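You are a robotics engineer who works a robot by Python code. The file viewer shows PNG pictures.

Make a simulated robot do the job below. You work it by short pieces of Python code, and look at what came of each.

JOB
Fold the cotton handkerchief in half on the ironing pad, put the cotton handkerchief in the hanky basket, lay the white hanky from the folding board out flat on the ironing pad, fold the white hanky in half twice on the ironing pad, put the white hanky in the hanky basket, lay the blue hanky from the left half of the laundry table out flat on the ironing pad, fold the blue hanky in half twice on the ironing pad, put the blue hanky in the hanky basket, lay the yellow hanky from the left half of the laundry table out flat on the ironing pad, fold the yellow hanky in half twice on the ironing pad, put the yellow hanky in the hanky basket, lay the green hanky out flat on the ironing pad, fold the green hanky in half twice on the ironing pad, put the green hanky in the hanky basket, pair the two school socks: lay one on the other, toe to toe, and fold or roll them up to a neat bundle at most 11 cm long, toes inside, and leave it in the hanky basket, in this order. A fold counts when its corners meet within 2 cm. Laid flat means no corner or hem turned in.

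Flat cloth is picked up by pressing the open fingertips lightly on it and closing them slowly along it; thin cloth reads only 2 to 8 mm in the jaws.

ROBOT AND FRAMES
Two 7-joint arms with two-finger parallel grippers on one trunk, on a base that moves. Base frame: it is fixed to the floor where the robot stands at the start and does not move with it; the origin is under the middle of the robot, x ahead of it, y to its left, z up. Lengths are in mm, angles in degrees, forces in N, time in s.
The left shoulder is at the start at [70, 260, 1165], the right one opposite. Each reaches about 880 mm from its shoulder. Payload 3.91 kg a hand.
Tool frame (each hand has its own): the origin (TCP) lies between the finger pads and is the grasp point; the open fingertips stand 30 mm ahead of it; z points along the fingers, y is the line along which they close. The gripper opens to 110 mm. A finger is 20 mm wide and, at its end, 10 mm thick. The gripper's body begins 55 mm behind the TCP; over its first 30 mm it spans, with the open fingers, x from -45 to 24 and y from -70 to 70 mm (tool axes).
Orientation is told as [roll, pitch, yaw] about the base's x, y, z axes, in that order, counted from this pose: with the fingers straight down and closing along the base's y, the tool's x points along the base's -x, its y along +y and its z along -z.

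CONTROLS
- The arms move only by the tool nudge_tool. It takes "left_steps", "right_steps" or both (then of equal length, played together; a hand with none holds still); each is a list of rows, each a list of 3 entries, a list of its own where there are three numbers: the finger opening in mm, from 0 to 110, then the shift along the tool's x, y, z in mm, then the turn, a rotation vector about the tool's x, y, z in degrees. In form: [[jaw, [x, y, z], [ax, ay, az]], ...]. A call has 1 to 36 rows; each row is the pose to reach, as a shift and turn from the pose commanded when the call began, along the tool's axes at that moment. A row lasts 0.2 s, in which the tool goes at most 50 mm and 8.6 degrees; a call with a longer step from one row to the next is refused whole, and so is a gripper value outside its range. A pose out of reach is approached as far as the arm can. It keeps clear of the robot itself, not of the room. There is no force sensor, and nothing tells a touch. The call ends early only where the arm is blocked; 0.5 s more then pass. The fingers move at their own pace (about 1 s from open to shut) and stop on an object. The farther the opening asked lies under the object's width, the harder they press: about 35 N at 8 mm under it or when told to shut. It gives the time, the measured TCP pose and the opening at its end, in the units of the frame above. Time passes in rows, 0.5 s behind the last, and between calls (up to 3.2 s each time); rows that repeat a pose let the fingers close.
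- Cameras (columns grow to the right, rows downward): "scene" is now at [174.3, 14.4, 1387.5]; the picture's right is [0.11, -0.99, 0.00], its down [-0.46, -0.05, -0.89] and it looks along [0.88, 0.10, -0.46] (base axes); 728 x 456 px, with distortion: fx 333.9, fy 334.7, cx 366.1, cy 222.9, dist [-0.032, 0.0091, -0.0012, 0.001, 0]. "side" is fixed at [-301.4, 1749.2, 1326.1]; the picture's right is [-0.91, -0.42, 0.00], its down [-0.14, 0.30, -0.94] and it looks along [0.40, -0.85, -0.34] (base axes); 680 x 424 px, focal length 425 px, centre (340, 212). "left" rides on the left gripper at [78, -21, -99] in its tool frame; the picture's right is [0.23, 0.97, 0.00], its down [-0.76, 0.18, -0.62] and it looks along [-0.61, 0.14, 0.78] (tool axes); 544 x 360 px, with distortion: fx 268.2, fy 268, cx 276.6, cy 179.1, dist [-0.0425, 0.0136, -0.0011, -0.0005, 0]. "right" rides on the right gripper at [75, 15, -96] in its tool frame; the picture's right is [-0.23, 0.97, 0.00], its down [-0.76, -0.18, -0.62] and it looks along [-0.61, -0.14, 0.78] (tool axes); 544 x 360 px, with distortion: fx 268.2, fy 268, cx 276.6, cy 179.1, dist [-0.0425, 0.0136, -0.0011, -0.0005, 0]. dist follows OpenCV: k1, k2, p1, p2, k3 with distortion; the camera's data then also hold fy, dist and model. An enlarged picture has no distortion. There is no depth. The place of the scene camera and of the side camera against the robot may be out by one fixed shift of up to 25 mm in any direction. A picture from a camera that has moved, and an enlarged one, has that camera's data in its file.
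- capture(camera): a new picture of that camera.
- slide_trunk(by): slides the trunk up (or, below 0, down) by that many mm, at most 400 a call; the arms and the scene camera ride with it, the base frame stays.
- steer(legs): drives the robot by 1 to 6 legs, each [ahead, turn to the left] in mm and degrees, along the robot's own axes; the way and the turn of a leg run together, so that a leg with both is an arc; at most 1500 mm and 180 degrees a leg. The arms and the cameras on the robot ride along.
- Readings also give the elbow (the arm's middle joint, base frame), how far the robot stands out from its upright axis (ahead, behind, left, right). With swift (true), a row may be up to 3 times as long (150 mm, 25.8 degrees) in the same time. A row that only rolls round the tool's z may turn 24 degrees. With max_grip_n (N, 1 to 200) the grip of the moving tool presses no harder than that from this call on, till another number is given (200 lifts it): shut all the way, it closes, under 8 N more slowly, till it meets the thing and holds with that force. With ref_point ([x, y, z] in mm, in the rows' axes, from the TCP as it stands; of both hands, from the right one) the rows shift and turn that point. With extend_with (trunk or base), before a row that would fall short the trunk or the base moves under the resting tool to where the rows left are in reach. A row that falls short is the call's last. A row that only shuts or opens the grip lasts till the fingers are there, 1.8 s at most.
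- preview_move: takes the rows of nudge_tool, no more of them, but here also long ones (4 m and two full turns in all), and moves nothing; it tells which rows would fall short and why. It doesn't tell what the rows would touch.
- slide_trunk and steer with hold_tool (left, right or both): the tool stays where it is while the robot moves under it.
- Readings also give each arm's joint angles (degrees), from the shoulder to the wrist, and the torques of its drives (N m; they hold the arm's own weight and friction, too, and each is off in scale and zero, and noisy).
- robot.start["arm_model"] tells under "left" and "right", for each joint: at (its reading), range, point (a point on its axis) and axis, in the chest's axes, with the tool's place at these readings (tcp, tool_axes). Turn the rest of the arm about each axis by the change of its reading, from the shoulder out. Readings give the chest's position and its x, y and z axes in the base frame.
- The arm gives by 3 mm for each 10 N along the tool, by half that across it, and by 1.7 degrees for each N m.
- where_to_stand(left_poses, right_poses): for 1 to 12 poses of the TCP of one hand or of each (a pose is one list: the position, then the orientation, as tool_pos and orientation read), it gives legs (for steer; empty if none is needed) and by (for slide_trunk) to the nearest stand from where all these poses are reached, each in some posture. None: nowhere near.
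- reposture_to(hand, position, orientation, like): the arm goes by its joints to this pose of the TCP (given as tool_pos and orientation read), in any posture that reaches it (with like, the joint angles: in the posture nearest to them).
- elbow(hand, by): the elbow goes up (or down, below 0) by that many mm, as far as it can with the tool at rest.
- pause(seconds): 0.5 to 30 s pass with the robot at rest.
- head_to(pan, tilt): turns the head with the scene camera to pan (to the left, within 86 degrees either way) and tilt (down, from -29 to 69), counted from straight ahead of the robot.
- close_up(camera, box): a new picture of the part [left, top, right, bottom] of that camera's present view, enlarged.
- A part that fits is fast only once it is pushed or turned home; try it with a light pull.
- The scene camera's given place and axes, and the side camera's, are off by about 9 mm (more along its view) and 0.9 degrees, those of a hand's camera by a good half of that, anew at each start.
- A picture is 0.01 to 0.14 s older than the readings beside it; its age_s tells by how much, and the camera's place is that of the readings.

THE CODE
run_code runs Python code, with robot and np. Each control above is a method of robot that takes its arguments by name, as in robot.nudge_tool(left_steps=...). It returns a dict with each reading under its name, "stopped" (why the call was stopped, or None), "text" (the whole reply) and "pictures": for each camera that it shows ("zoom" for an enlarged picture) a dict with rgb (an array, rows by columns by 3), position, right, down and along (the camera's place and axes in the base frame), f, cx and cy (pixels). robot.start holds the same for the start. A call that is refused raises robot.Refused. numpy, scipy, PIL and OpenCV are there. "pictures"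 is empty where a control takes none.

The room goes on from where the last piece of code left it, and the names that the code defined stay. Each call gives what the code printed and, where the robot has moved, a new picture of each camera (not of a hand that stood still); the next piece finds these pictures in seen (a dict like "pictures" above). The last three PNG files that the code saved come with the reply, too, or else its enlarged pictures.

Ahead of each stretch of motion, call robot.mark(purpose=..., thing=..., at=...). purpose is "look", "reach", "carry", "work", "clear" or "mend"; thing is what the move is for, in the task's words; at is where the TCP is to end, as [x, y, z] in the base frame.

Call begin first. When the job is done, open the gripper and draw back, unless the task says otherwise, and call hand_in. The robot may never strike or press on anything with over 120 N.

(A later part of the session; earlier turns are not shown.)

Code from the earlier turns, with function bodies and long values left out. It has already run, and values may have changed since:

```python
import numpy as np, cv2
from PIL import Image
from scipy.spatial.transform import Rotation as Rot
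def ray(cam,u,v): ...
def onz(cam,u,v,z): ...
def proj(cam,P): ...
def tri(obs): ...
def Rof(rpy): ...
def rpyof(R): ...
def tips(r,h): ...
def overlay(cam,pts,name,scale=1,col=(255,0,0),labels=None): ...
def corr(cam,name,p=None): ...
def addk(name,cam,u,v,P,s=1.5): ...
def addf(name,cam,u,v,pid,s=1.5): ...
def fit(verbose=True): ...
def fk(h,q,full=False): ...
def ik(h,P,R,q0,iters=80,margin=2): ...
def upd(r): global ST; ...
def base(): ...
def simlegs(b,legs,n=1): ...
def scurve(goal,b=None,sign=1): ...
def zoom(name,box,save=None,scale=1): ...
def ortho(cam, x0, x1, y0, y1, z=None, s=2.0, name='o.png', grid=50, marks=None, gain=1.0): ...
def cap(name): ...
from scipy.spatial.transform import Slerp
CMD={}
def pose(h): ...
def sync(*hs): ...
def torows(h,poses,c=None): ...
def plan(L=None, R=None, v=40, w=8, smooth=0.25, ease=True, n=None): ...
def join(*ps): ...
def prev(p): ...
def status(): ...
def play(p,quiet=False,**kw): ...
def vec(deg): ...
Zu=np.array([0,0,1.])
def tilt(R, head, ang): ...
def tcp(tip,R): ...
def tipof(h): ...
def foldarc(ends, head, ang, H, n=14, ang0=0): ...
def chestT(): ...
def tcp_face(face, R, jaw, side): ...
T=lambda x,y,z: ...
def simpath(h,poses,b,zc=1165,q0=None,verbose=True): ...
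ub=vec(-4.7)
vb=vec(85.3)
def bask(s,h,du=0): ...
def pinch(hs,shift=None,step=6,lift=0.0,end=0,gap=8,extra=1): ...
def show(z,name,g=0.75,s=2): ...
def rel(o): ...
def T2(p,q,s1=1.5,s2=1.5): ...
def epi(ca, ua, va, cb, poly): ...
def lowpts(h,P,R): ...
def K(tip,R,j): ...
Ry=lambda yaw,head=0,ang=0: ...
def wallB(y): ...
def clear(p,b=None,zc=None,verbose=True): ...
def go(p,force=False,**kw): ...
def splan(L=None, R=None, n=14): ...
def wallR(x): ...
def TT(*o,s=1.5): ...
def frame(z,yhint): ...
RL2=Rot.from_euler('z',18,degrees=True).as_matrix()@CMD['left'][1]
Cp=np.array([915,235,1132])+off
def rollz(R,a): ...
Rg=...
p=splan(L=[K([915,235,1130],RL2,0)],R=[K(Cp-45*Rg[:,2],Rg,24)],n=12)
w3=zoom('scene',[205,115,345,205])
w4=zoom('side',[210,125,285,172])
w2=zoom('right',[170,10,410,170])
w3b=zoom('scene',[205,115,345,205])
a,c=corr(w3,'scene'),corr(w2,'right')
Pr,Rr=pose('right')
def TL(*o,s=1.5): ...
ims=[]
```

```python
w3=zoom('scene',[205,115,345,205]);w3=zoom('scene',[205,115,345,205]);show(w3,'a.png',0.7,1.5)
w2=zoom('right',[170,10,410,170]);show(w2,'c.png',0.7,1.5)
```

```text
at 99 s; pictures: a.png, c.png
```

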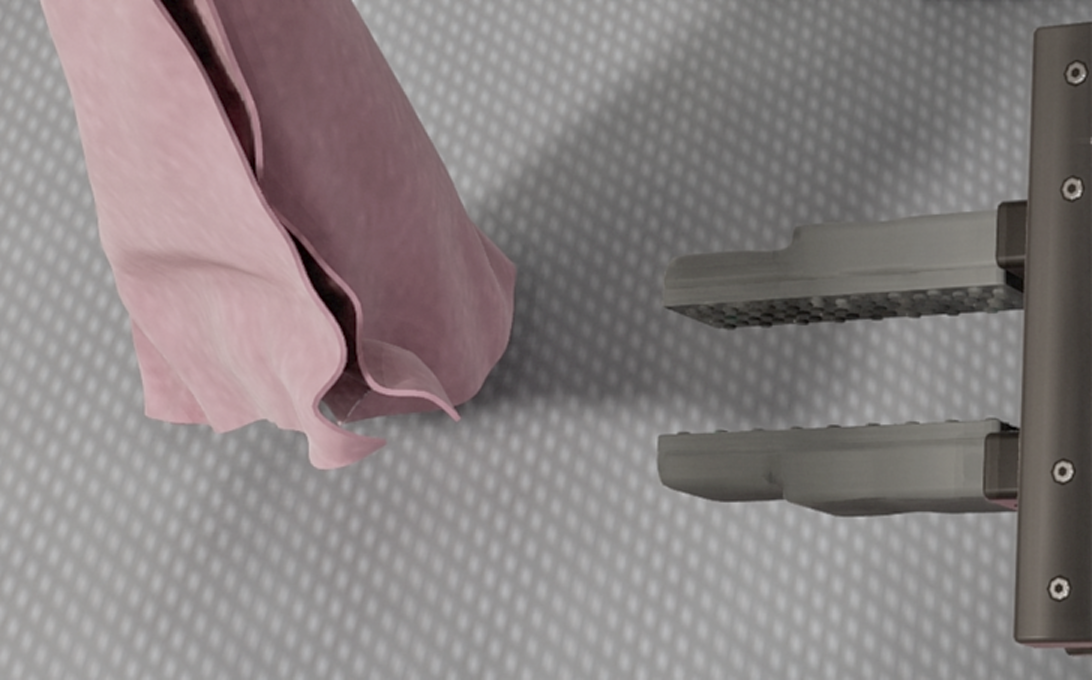

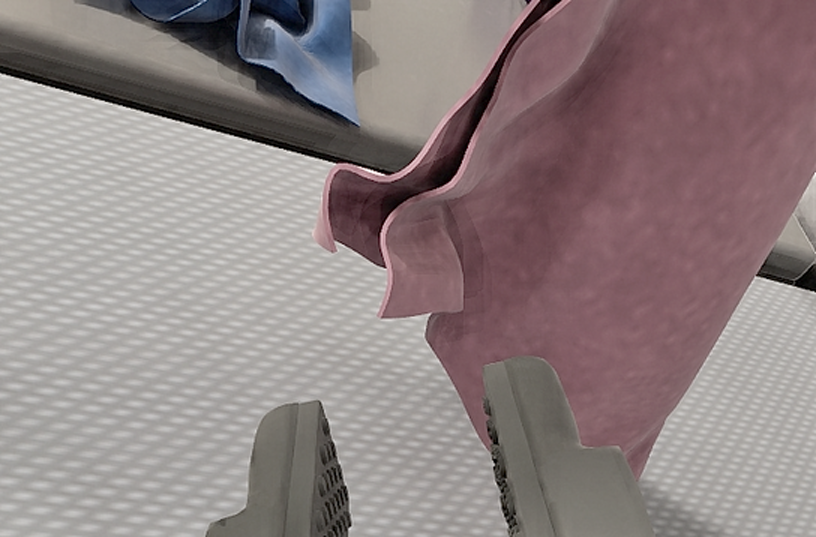

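```python
a,c=corr(w3,'scene'),corr(w2,'right');Pr,Rr=pose('right')
t1=TL((a,(459,418)),(c,(380,318)));print(t1,TL((a,(386,441)),(c,(336,251))))
nt=(t1[1]+np.array([8.1,-5.2,71.2])*0.4)/1.4;print(nt)
P=Pr+Rr@np.array([nt[0]-4,nt[1]+3,nt[2]+14-30])
p=plan(R=[(P,Rg,19)],v=22)
p['right']+=[(P,Rg,j) for j in(8,0,0)]
r=play(p,max_grip_n=25)
w3=zoom('scene',[205,115,345,205]);w2=zoom('right',[170,40,410,200])
```

```text
(array([869.5, 184.8, 950.7]), array([-3.7, -3.6, 87.1]), [0.4, 0.4]) (array([860.3, 197.9, 955.2]), array([  9.6, -10.3,  94.6]), [0.1, 0.1])
[-0.32857143 -4.05714286 82.55714286]
left [ 907.4  235.  1159.6] [-0.2, -15.2, 3.1] gap 1.8 err [0.3 0.3 0.6] 0.1 q [130, 3, -109, 80, -74, 29, 156] tq [22.31, 3.82, 6.42, -3.76] elb [648.0, 386.0, 1403.0]
right [864.4 165.8 957.6] [61.7, 51.8, -42.7] gap 1.6 err [-0.8  0.1  0. ] 0.3 q [82, 36, -112, 122, 12, -32, -138] tq [19.19, -0.21, 7.5, 1.63] elb [847.0, -297.0, 1109.0]
t 101.6 chest [356.4, 51.7, 1165.9]
at 102 s; pictures: scene, right, side, 180_zoom.png, 181_zoom.png
```

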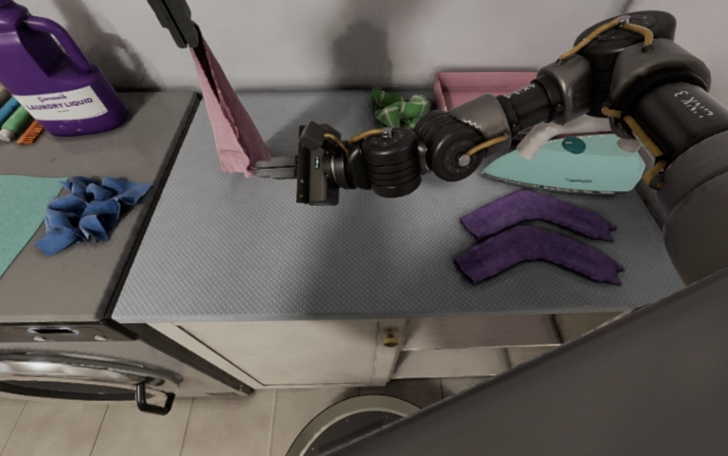

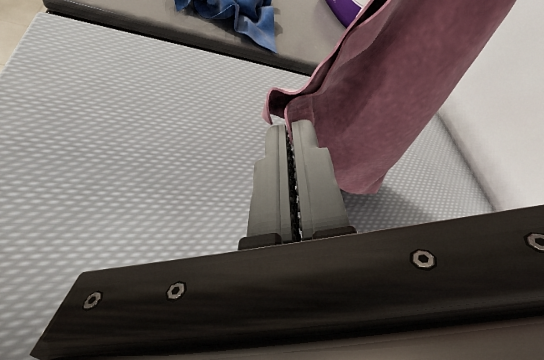

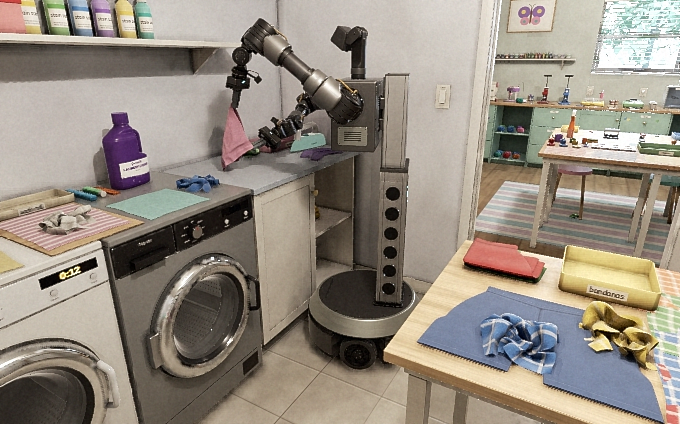

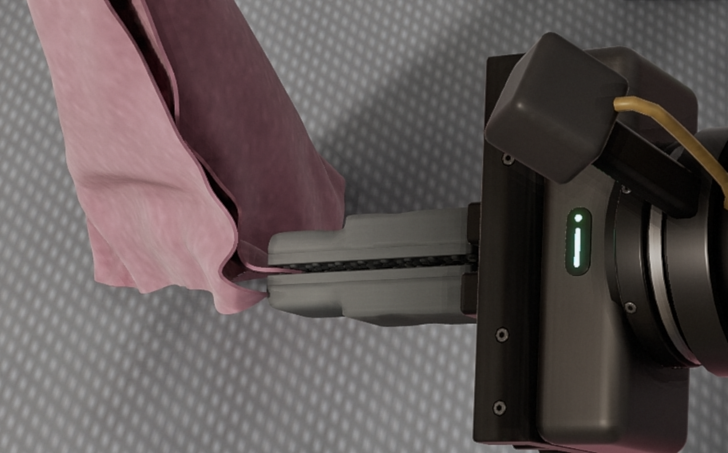

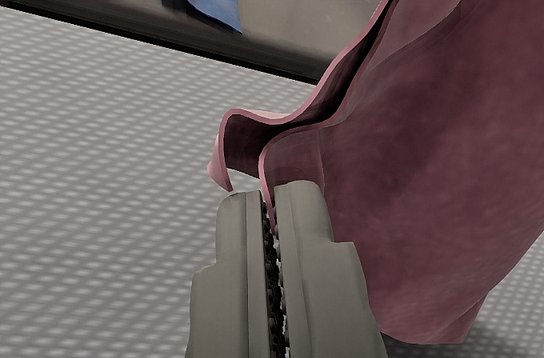

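```python
e1=zoom('scene',[180,285,420,345]);Image.fromarray(e1['rgb']).save('a.png')
ortho(corr(e1,'scene'),630,730,-50,330,z=836,s=3,name='b.png',grid=20)
def handpts(h,P,R):
    sy=-21 if h=='left' else 15
    S=[((85,sy,-103),30),((50,sy,-115),18)]+[((0,0,z),14) for z in(20,0,-25)]+[((-10,y,z),38) for y in(-40,0,40) for z in(-75,-100)]+[((0,0,z),50) for z in(-140,-190)]
    return np.array([P+R@np.array(s,float) for s,_ in S]),np.array([r_ for _,r_ in S])
def hh(p):
    n=len(next(iter(p.values())));out=[]
    for i in range(n):
        (A,ra),(B,rb)=[handpts(h,*(p[h][i][:2] if h in p else CMD[h])) for h in('left','right')]
        out.append(round((np.linalg.norm(A[:,None]-B[None],axis=2)-ra[:,None]-rb[None]).min()))
    return out
def tipd(p): return [round(np.linalg.norm((a[0]+25*a[1][:,2])-(b[0]+25*b[1][:,2]))) for a,b in zip(p['left'],p['right'])]
RA=Ry(-4.7)
Rmid=Slerp([0,1],Rot.from_matrix([CMD['right'][1],RA]))(0.45).as_matrix()
p=plan(L=[K([765,225,1095],Ry(0,0,8),0),K([690,205,1115],RA,0)],R=[K([925,185,1000],Rmid,0),K(np.array([690,205,1115])+234*ub,RA,0)],v=22,w=6)
print(hh(p),tipd(p));clear(p);r=prev(p)
```

```text
[125, 99, 79, 64, 52, 47, 47, 51, 53, 54, 55, 57, 61, 64, 66, 69, 71, 72] [186, 172, 163, 159, 160, 166, 176, 185, 191, 195, 198, 202, 206, 212, 218, 225, 231, 234]
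left {'wall': 663, 'back': 320, 'shelf': 142, 'top': 335, 'err': 25} end q [129.  11. -87. 114. -84.  43. 172.] elbow [ 629.  437. 1405.]
right {'wall': 178, 'back': 246, 'shelf': 66, 'top': 63, 'err': 0} end q [ 136.  -13. -141.   67.  -45.   64. -165.] elbow [ 724.  -16. 1414.]
18 rows; left hand would fall short: row 7, 8, 9, 10, 11, 12, 13, 14, 15, 16, 17, 18 (row 7: joint 5, 7 at its end (1 is at the shoulder); short by 9.0 mm and 0.0 degrees; another posture of the arm reaches the last pose; with extend_with the robot looks for a place from which the rows are in reach)
at 102 s; pictures: scene, side, a.png, b.png
```

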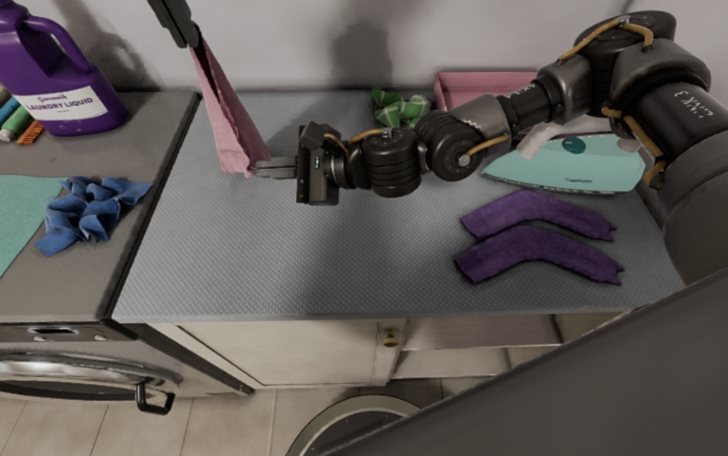

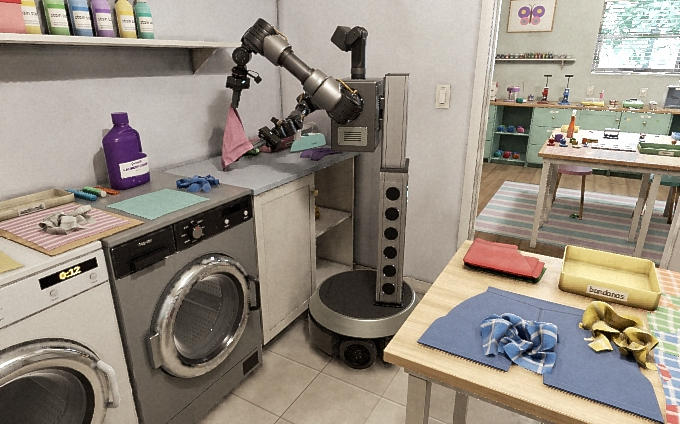

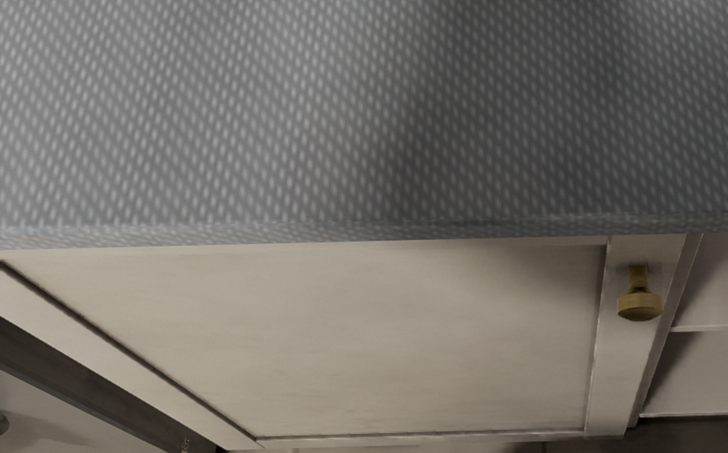

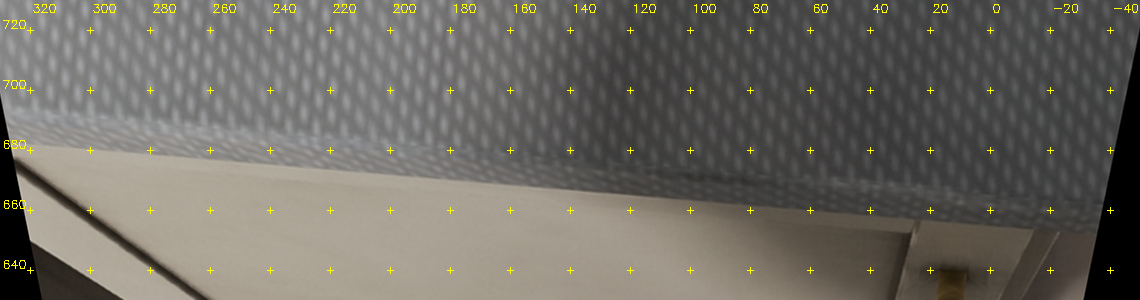

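```python
L0=np.array([667,200,0.]);W=235
def pair(s,h,ang=0,yl=-38,yr=-18,j=0):
    a=L0+s*vb+Zu*(842+h);b=a+W*ub
    return K(a,tilt(Ry(yl),-94.7,ang),j),K(b,tilt(Ry(yr),-94.7,ang),j)
kl,kr=pair(35,275)
Rmid=Slerp([0,1],Rot.from_matrix([CMD['right'][1],kr[1]]))(0.45).as_matrix()
p=plan(L=[K([765,230,1095],Ry(-22,0,8),0),kl],R=[K([920,190,1000],Rmid,0),kr],v=22,w=6)
print(hh(p),tipd(p));clear(p);r=prev(p)
sv=dict(CMD);CMD['left']=kl[:2];CMD['right']=kr[:2]
ks=[pair(20,235),pair(-120,120),pair(-10,15,22)]
pp=plan(L=[k[0] for k in ks],R=[k[1] for k in ks],v=25);CMD.update(sv)
pa=join(p,pp);print(hh(pp));clear(pa);r=prev(pa)
```

```text
[123, 96, 74, 58, 47, 46, 53, 60, 60, 60, 56, 53, 52, 53, 55, 57, 58] [185, 171, 162, 158, 160, 166, 176, 184, 189, 194, 198, 203, 209, 217, 225, 232, 235]
left {'wall': 678, 'back': 323, 'shelf': 143, 'top': 332, 'err': 0} end q [137.  18. -93. 127. -70.  42. 152.] elbow [ 582.  472. 1433.]
right {'wall': 179, 'back': 256, 'shelf': 86, 'top': 64, 'err': 0} end q [ 136.  -16. -138.   64.  -49.   65. -152.] elbow [ 715.    6. 1407.]
17 rows; every row is in reach
[58, 58, 58, 58, 58, 58, 58, 58, 58, 58, 58, 58, 58, 58, 58, 58]
left {'wall': 539, 'back': 323, 'shelf': 143, 'top': 65, 'err': 0} end q [ 88.  24. -96. 134. -64.  -6. 144.] elbow [ 672.  534. 1152.]
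right {'wall': 179, 'back': 256, 'shelf': 86, 'top': 64, 'err': 20} end q [ 109.  -23. -147.   65.  -54.   47. -153.] elbow [ 770.   58. 1252.]
33 rows; right hand would fall short: row 32, 33 (row 32: joint 2, 7 at its end (1 is at the shoulder); short by 3.0 mm and 1.0 degrees; the last pose is in reach with the trunk moved by 100.0 mm; with extend_with the robot looks for a place from which the rows are in reach)
at 102 s; pictures: scene, side
```

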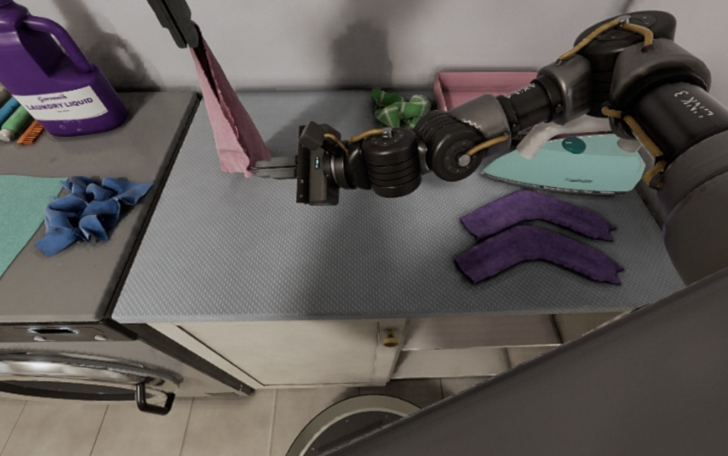

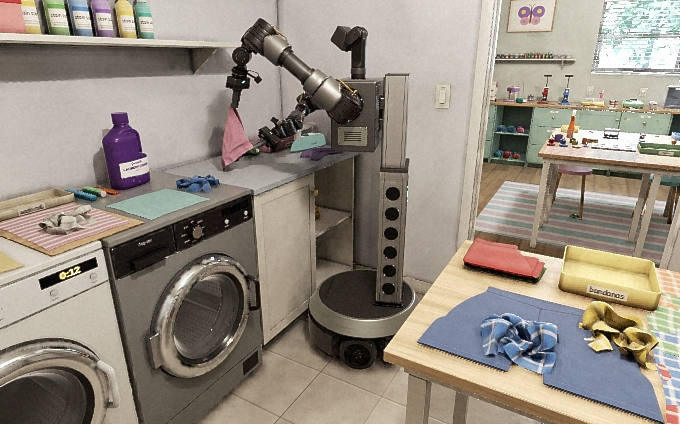

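```python
def pair(s,h,ang=0,yl=-27,yr=-18,j=0,du=0):
    a=L0+s*vb+du*ub+Zu*(842+h);b=a+W*ub
    return K(a,tilt(Ry(yl),-94.7,ang),j),K(b,tilt(Ry(yr),-94.7,ang),j)
kl,kr=pair(30,275)
p=plan(L=[K([765,230,1095],Ry(-18,0,8),0),kl],R=[K([920,190,1000],Rmid,0),kr],v=20,w=6)
robot.mark(purpose='mend',thing='cotton handkerchief: spread it between both hands',at=[670,230,1147])
print(min(hh(p)));r=go(p)
w4=zoom('side',[215,85,335,175])
```

```text
45
left {'wall': 674, 'back': 322, 'shelf': 143, 'top': 333, 'err': 0} end q [136.  18. -92. 126. -71.  42. 164.] elbow [ 586.  468. 1431.]
right {'wall': 179, 'back': 255, 'shelf': 86, 'top': 63, 'err': 0} end q [ 136.  -15. -137.   65.  -49.   64. -152.] elbow [ 717.    0. 1409.]
17 rows; every row is in reach
left [ 669.5  230.6 1146.7] [0.0, -0.1, -26.8] gap 1.7 err [ 0.   0.7 -0.3] 0.2 q [136, 18, -92, 126, -70, 42, 164] tq [14.88, 0.34, 5.48, -4.1] elb [585.0, 469.0, 1432.0]
right [ 902.7  210.8 1147.4] [0.0, -0.1, -17.9] gap 1.6 err [-1.   0.2  0.4] 0.1 q [136, -15, -138, 66, -48, 64, -152] tq [20.9, 8.17, 1.81, -6.77] elb [715.0, 0.0, 1410.9]
t 105.5 chest [356.4, 52.0, 1165.1]
at 106 s; pictures: scene, right, left, side, 191_zoom.png
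```

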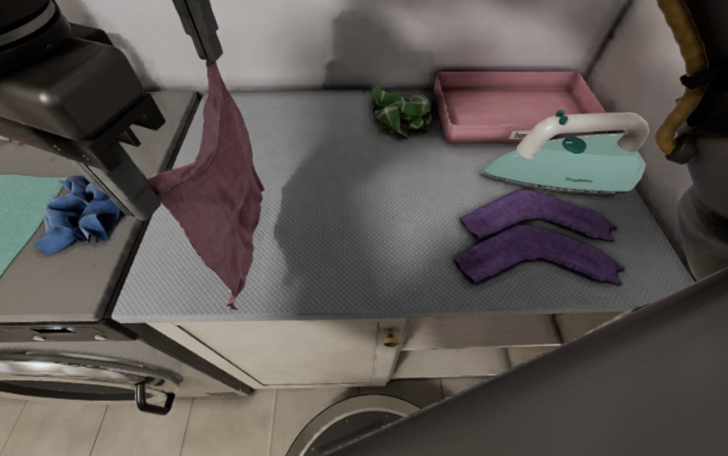

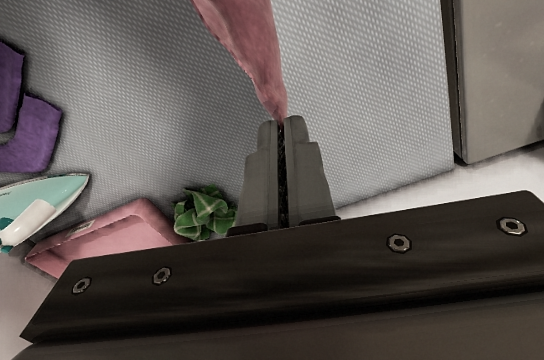

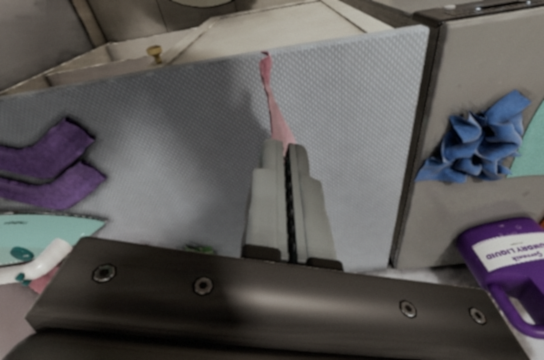

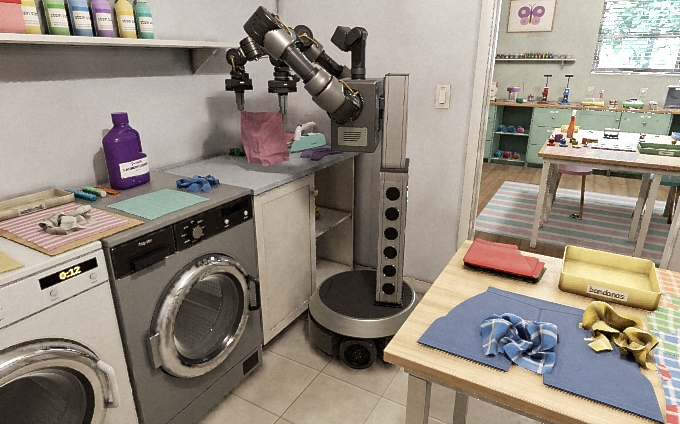

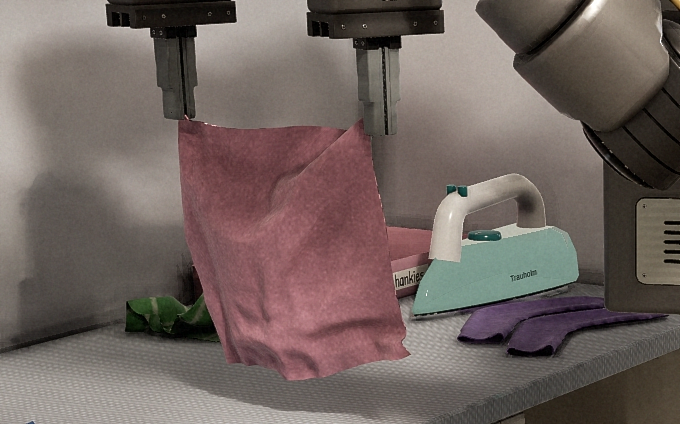

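```python
w4=zoom('side',[225,100,315,172]);w4=zoom('side',[225,100,315,172]);show(w4,'b.png',0.7,1.5)
w3=zoom('scene',[120,130,340,320]);show(w3,'a.png',0.7,1.5)
```

```text
at 107 s; pictures: b.png, a.png
```

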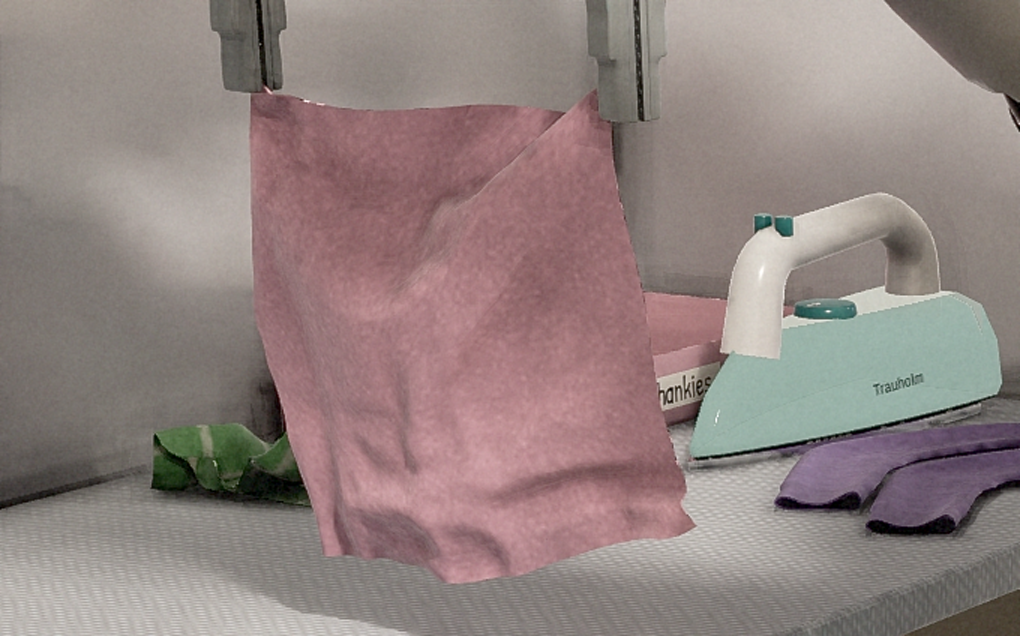

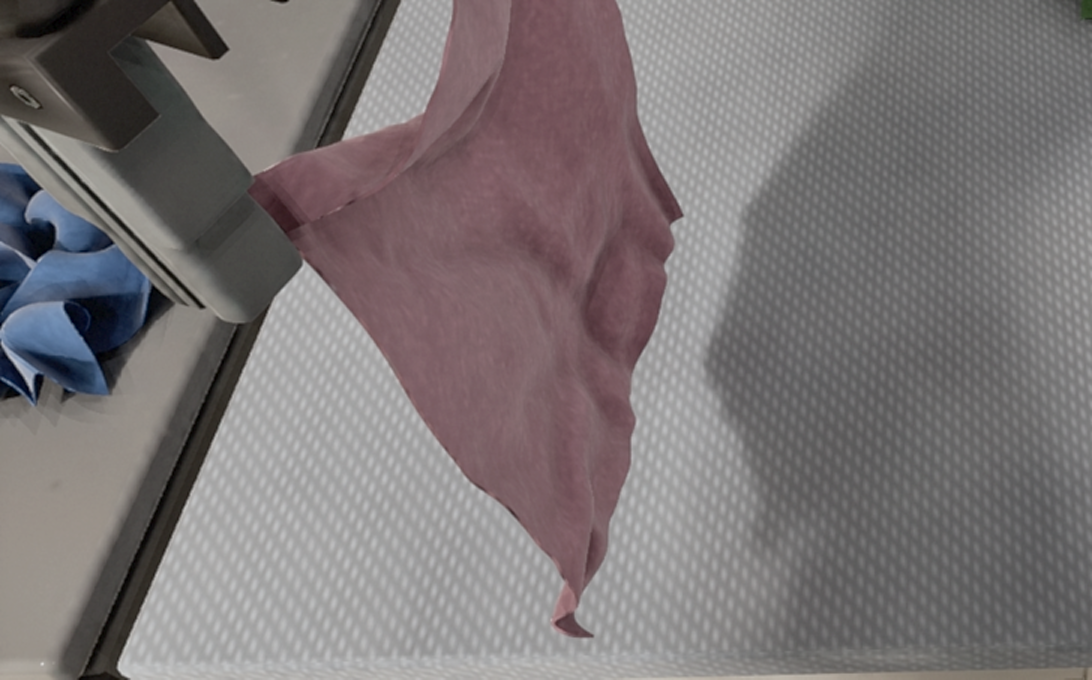

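```python
a,b=corr(w3,'scene'),corr(w4,'side');T0=tipof('left');print(T0,tipof('right'))
print('far',TT((a,(683,215)),(b,(325,556))),'near',TT((a,(592,636)),(b,(695,526))),'mid',TT((a,(628,365)),(b,(445,582))))
for s0 in(-100,-80):
    ks=[pair(s0,262),pair(s0+25,225),pair(s0+165,122),pair(s0+50,15,-20)]
    pp=plan(L=[k[0] for k in ks],R=[k[1] for k in ks],v=25);print(s0,min(hh(pp)));clear(pp);r=prev(pp)
```

```text
[ 669.45815526  229.8991216  1117.        ] [ 903.66794116  210.64357208 1117.        ]
far (array([892.6, 197.2, 878.8]), array([ 223.,  -33., -238.]), 328, [1.1, 1.1]) near (array([659.2, 207. , 918.4]), array([ -10.,  -23., -199.]), 200, [0.5, 0.5]) mid (array([804. , 216.9, 878.3]), array([ 135.,  -13., -239.]), 274, [1.3, 1.3])
-100 63
left {'wall': 525, 'back': 462, 'shelf': 273, 'top': 65, 'err': 34} end q [ 102.  -19. -107.  112.  -84.   13.  172.] elbow [ 728.  261. 1229.]
right {'wall': 297, 'back': 289, 'shelf': 87, 'top': 66, 'err': 0} end q [ 111.   13. -134.  103.  -29.    6. -148.] elbow [ 851. -154. 1280.]
21 rows; left hand would fall short: row 5, 6, 7, 8, 9, 10, 11, 12, 13, 14, 15, 16, 17, 18, 19, 20, 21 (row 5: joint 5, 7 at its end (1 is at the shoulder); short by 19.0 mm and 0.0 degrees; the last pose is in reach with the trunk moved by -200.0 mm; with extend_with the robot looks for a place from which the rows are in reach)
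-80 63
left {'wall': 546, 'back': 461, 'shelf': 274, 'top': 65, 'err': 25} end q [ 102.  -16. -108.  115.  -84.   12.  172.] elbow [ 730.  282. 1229.]
right {'wall': 306, 'back': 289, 'shelf': 87, 'top': 66, 'err': 0} end q [ 110.   11. -133.  100.  -30.    7. -147.] elbow [ 850. -137. 1276.]
20 rows; left hand would fall short: row 5, 6, 7, 8, 9, 10, 11, 15, 16, 17, 18, 19, 20 (row 5: joint 5, 7 at its end (1 is at the shoulder); short by 19.0 mm and 0.0 degrees; the last pose is in reach with the trunk moved by -200.0 mm; with extend_with the robot looks for a place from which the rows are in reach)
at 107 s; pictures: scene, side
```

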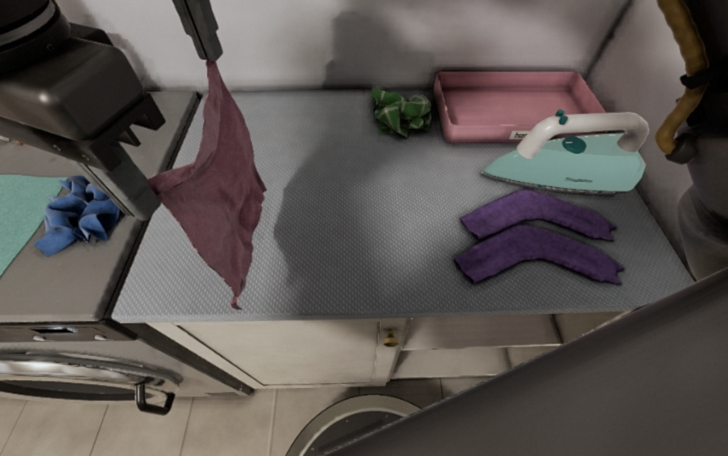

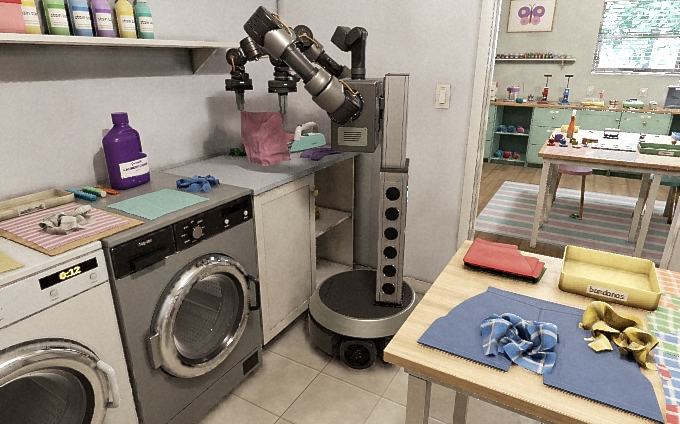

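```python
def pair(s,h,ang=0,yl=-50,yr=-18,j=0,du=30,dl=0):
    a=L0+s*vb+du*ub+Zu*(842+h);b=a+W*ub
    return K(a-Zu*dl,tilt(Ry(yl),-94.7,ang),j),K(b,tilt(Ry(yr),-94.7,ang),j)
W=240
for s0 in(-95,-75):
    ks=[pair(s0,268,dl=18),pair(s0+25,228,dl=18),pair(s0+160,122,dl=18),pair(s0+45,15,-15)]
    pp=plan(L=[k[0] for k in ks],R=[k[1] for k in ks],v=25,smooth=0.1);print(s0,min(hh(pp)));clear(pp);r=prev(pp)
```

```text
-95 58
left {'wall': 548, 'back': 471, 'shelf': 270, 'top': 74, 'err': 0} end q [ 109.  -18. -113.  115.  -71.   10.  154.] elbow [ 719.  269. 1270.]
right {'wall': 309, 'back': 254, 'shelf': 58, 'top': 75, 'err': 0} end q [ 111.    9. -136.   93.  -32.   15. -150.] elbow [ 848. -130. 1280.]
22 rows; every row is in reach
-75 58
left {'wall': 567, 'back': 469, 'shelf': 269, 'top': 74, 'err': 0} end q [ 109.  -15. -113.  117.  -71.    9.  153.] elbow [ 722.  289. 1268.]
right {'wall': 318, 'back': 254, 'shelf': 57, 'top': 75, 'err': 0} end q [ 110.    7. -135.   90.  -33.   16. -150.] elbow [ 847. -114. 1275.]
21 rows; every row is in reach
at 107 s; pictures: scene, side
```

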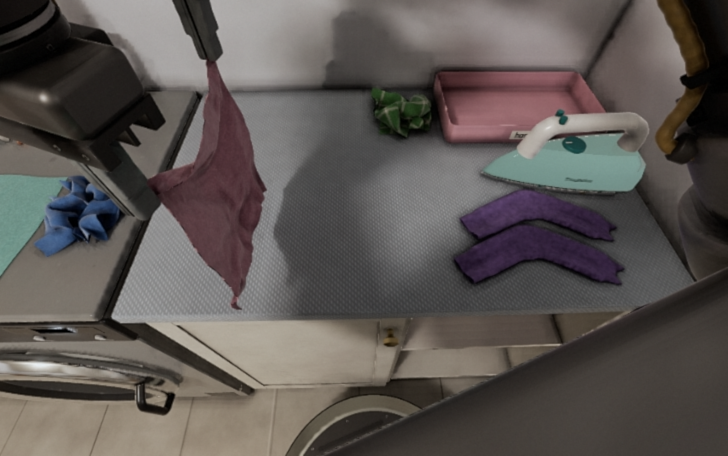

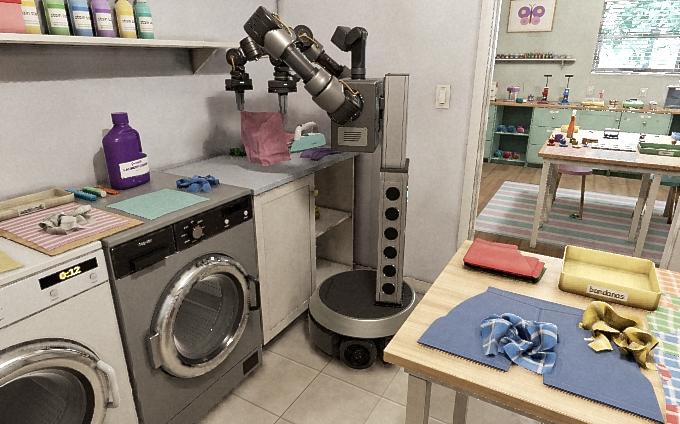

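```python
k0=pair(-108,262,dl=18)
p1=splan(L=[k0[0]],R=[k0[1]],n=10)
sv=dict(CMD);CMD['left']=k0[0][:2];CMD['right']=k0[1][:2]
ks=[pair(-80,226,dl=18),pair(-20,185,dl=18),pair(85,108,dl=16)]
p2=plan(L=[k[0] for k in ks],R=[k[1] for k in ks],v=18);CMD.update(sv)
robot.mark(purpose='work',thing='fold the cotton handkerchief in half',at=[695,160,885])
r=go(join(p1,p2))
w4=zoom('side',[220,120,320,190]);w3=zoom('scene',[170,140,400,320])
```

```text
left {'wall': 537, 'back': 474, 'shelf': 294, 'top': 175, 'err': 0} end q [ 117.   19. -111.  131.  -65.   12.  135.] elbow [ 657.  498. 1319.]
right {'wall': 310, 'back': 254, 'shelf': 58, 'top': 191, 'err': 3} end q [ 114.  -23. -143.   50.  -45.   55. -152.] elbow [ 761.   57. 1282.]
25 rows; right hand would fall short: row 25 (row 25: the arm would meet the robot's body; short by 8.0 mm and 0.0 degrees; another posture of the arm reaches the last pose; with extend_with the robot looks for a place from which the rows are in reach)
Traceback (most recent call last):
  File "code74", line 8, in <module>
    r=go(join(p1,p2))
  File "code51", line 24, in go
    raise RuntimeError('not played')
RuntimeError: not played
at 107 s; pictures: scene, side
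```

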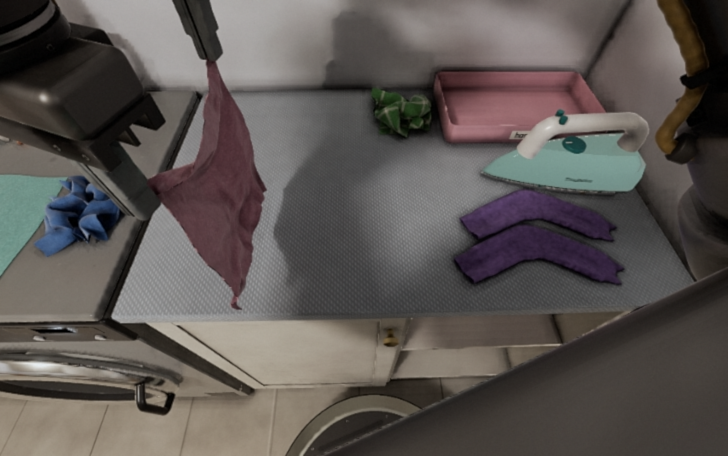

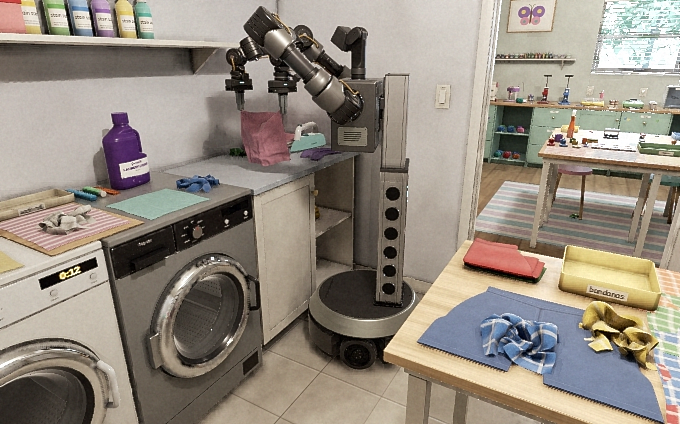

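```python
k0=pair(-122,262,dl=18)
p1=splan(L=[k0[0]],R=[k0[1]],n=10)
sv=dict(CMD);CMD['left']=k0[0][:2];CMD['right']=k0[1][:2]
ks=[pair(-96,226,dl=18),pair(-38,185,dl=18),pair(65,108,dl=16)]
p2=plan(L=[k[0] for k in ks],R=[k[1] for k in ks],v=18);CMD.update(sv)
r=go(join(p1,p2))
w4=zoom('side',[220,120,320,190]);w3=zoom('scene',[170,140,400,320])
```

```text
left {'wall': 522, 'back': 474, 'shelf': 294, 'top': 175, 'err': 0} end q [ 117.   16. -110.  130.  -64.   12.  138.] elbow [ 666.  479. 1323.]
right {'wall': 303, 'back': 254, 'shelf': 58, 'top': 191, 'err': 0} end q [ 116.  -20. -142.   57.  -44.   52. -150.] elbow [ 767.   42. 1296.]
25 rows; every row is in reach
left [703.  263.2 964.4] [0.1, 0.1, -49.9] gap 1.7 err [0.8 0.9 0.4] 0.2 q [117, 16, -111, 130, -63, 12, 138] tq [20.44, 0.28, 6.23, -0.23] elb [664.0, 477.0, 1326.0]
right [940.6 242.9 980.3] [0.1, -0.1, -17.9] gap 1.6 err [-0.8  0.2  0.3] 0.2 q [116, -20, -143, 57, -43, 52, -149] tq [23.72, 5.78, 2.19, -6.27] elb [766.0, 41.0, 1298.0]
t 112.9 chest [356.2, 51.7, 1164.6]
at 113 s; pictures: scene, right, left, side, 206_zoom.png, 207_zoom.png
```

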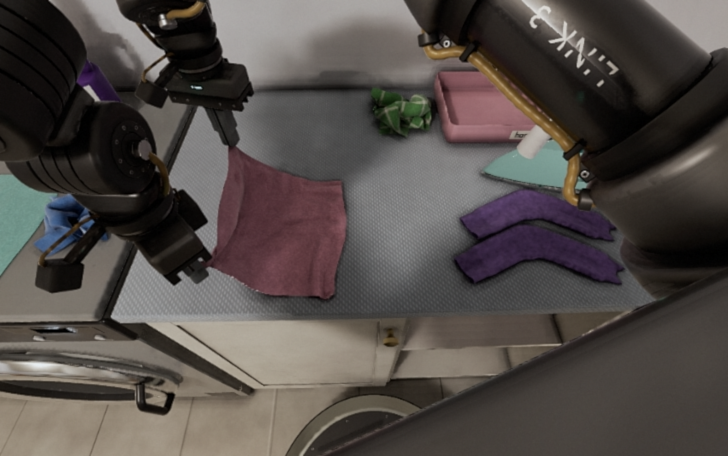

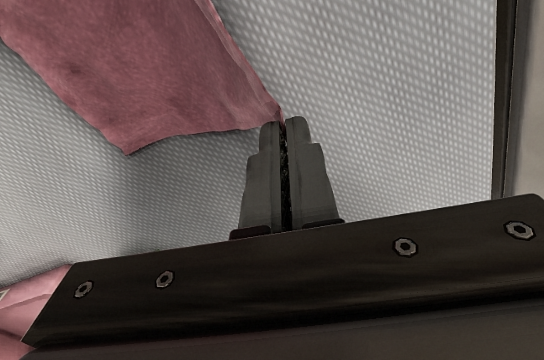

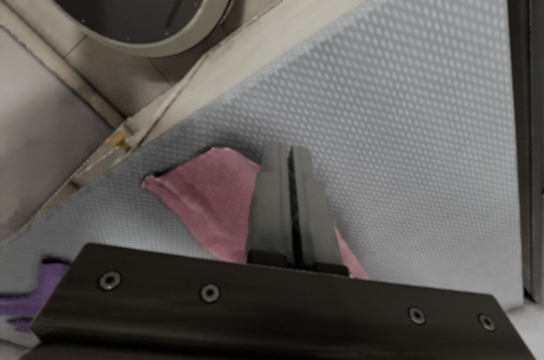

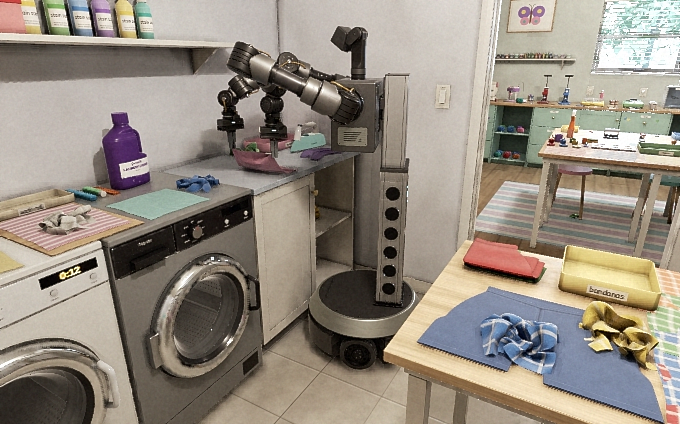

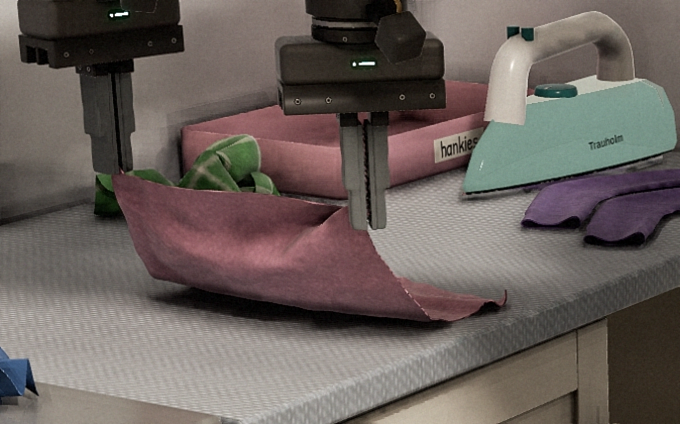

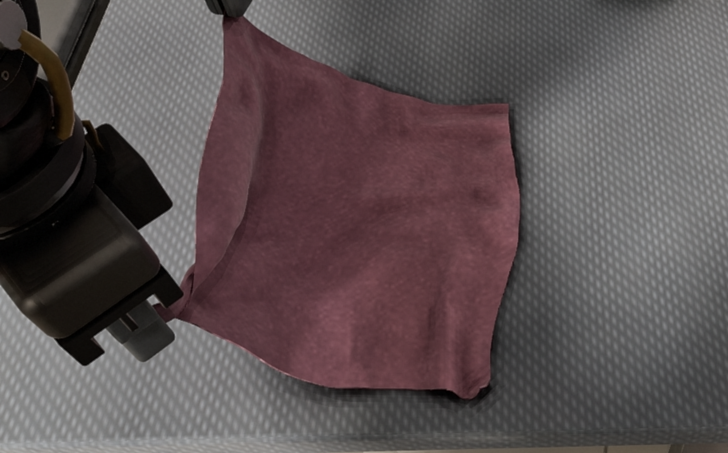

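```python
w4=zoom('side',[275,160,305,180]);show(w4,'b.png',0.7,1)
w3=zoom('scene',[290,270,360,315]);show(w3,'a.png',0.7,1)
w5=zoom('scene',[180,235,260,290]);show(w5,'c.png',0.7,1)
S=cap('scene');Rc=cap('right');print('far',tri([(S,342,181),(Rc,128,155)]))
```

```text
far (array([932. ,  63.2, 842.3]), [1.5, 1.5])
at 113 s; pictures: b.png, a.png, c.png
```

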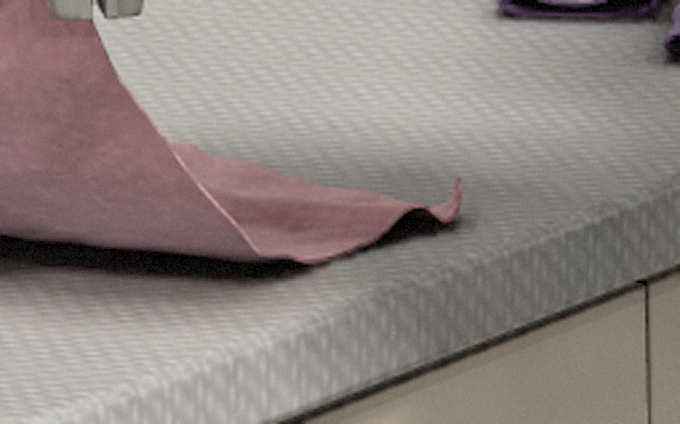

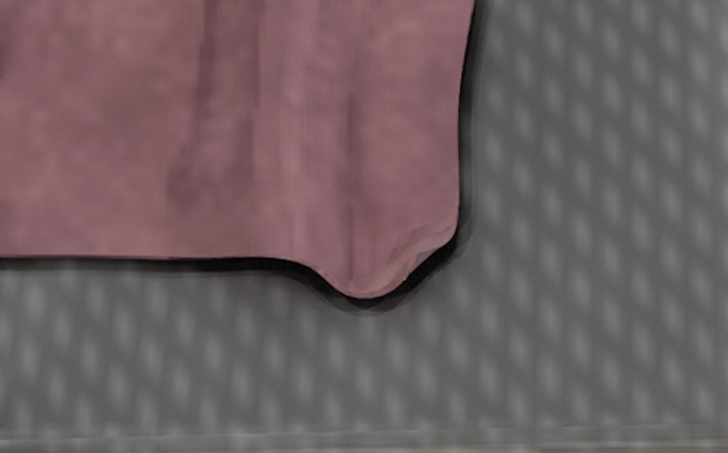

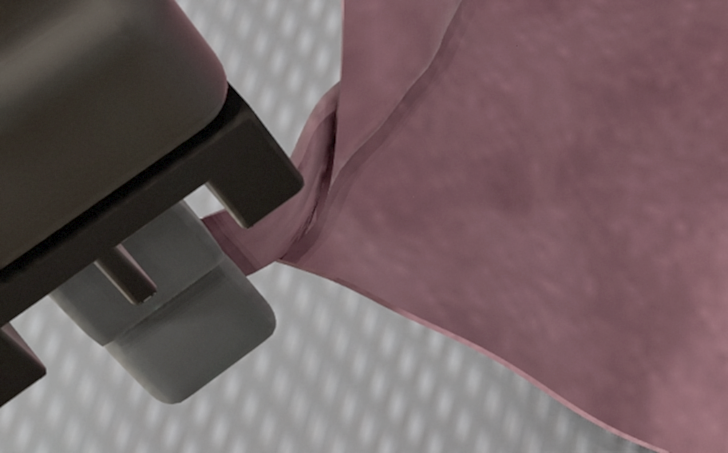

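```python
print(tri([(corr(w3,'scene'),420,255),(corr(w4,'side'),459,178)]))
eL=np.array([690,110,851.]);eR=np.array([929,80,851.])
def arc2(h,E,Rend,n=13,H=38):
    S=tipof(h);sl=Slerp([0,1],Rot.from_matrix([CMD[h][1],Rend]));rows=[]
    for i in range(1,n+1):
        t=i/n;t=0.5*t+0.5*(3*t*t-2*t**3);T_=S+(E-S)*t+Zu*H*np.sin(np.pi*t**1.25)
        rows.append(K(T_,sl(t).as_matrix(),0))
    return rows
p={'left':arc2('left',eL,Ry(-42),H=30),'right':arc2('right',eR,tilt(Ry(-12),85.3,20),H=32)}
print(hh(p),np.round([q[0]+30*q[1][:,2] for q in p['right']]))
r=go(p)
w4=zoom('side',[225,135,315,190]);w3=zoom('scene',[220,150,400,320])
```

```text
(array([693.9,  96.4, 852.8]), [0.2, 0.2])
[59, 59, 58, 58, 59, 59, 60, 62, 64, 65, 67, 69, 71] [[941. 235. 948.]
 [940. 225. 945.]
 [939. 213. 944.]
 [938. 199. 942.]
 [937. 185. 939.]
 [936. 169. 935.]
 [935. 154. 928.]
 [933. 138. 917.]
 [932. 123. 905.]
 [931. 110. 890.]
 [930.  98. 875.]
 [930.  88. 861.]
 [929.  80. 851.]]
left {'wall': 555, 'back': 468, 'shelf': 271, 'top': 92, 'err': 0} end q [ 106.  -11. -111.  118.  -61.    3.  160.] elbow [ 726.  315. 1257.]
right {'wall': 279, 'back': 255, 'shelf': 125, 'top': 61, 'err': 0} end q [ 112.   18. -140.  101.  -25.   10. -160.] elbow [ 851. -191. 1281.]
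13 rows; every row is in reach
left [690.1 111.  880.4] [0.6, -0.1, -42.0] gap 1.7 err [ 0.1  1.  -0.6] 0.6 q [106, -11, -111, 118, -62, 3, 160] tq [18.98, 3.92, 7.73, -0.11] elb [726.0, 314.0, 1256.0]
right [927.8  69.9 878.9] [20.0, 2.6, -11.5] gap 1.6 err [-0.4  0.1 -0.3] 0.2 q [109, 21, -133, 101, -32, 8, -163] tq [22.55, -0.81, 6.12, -2.15] elb [856.0, -207.0, 1262.0]
t 116.0 chest [356.4, 51.5, 1164.6]
at 116 s; pictures: scene, right, left, side, 216_zoom.png, 217_zoom.png
```

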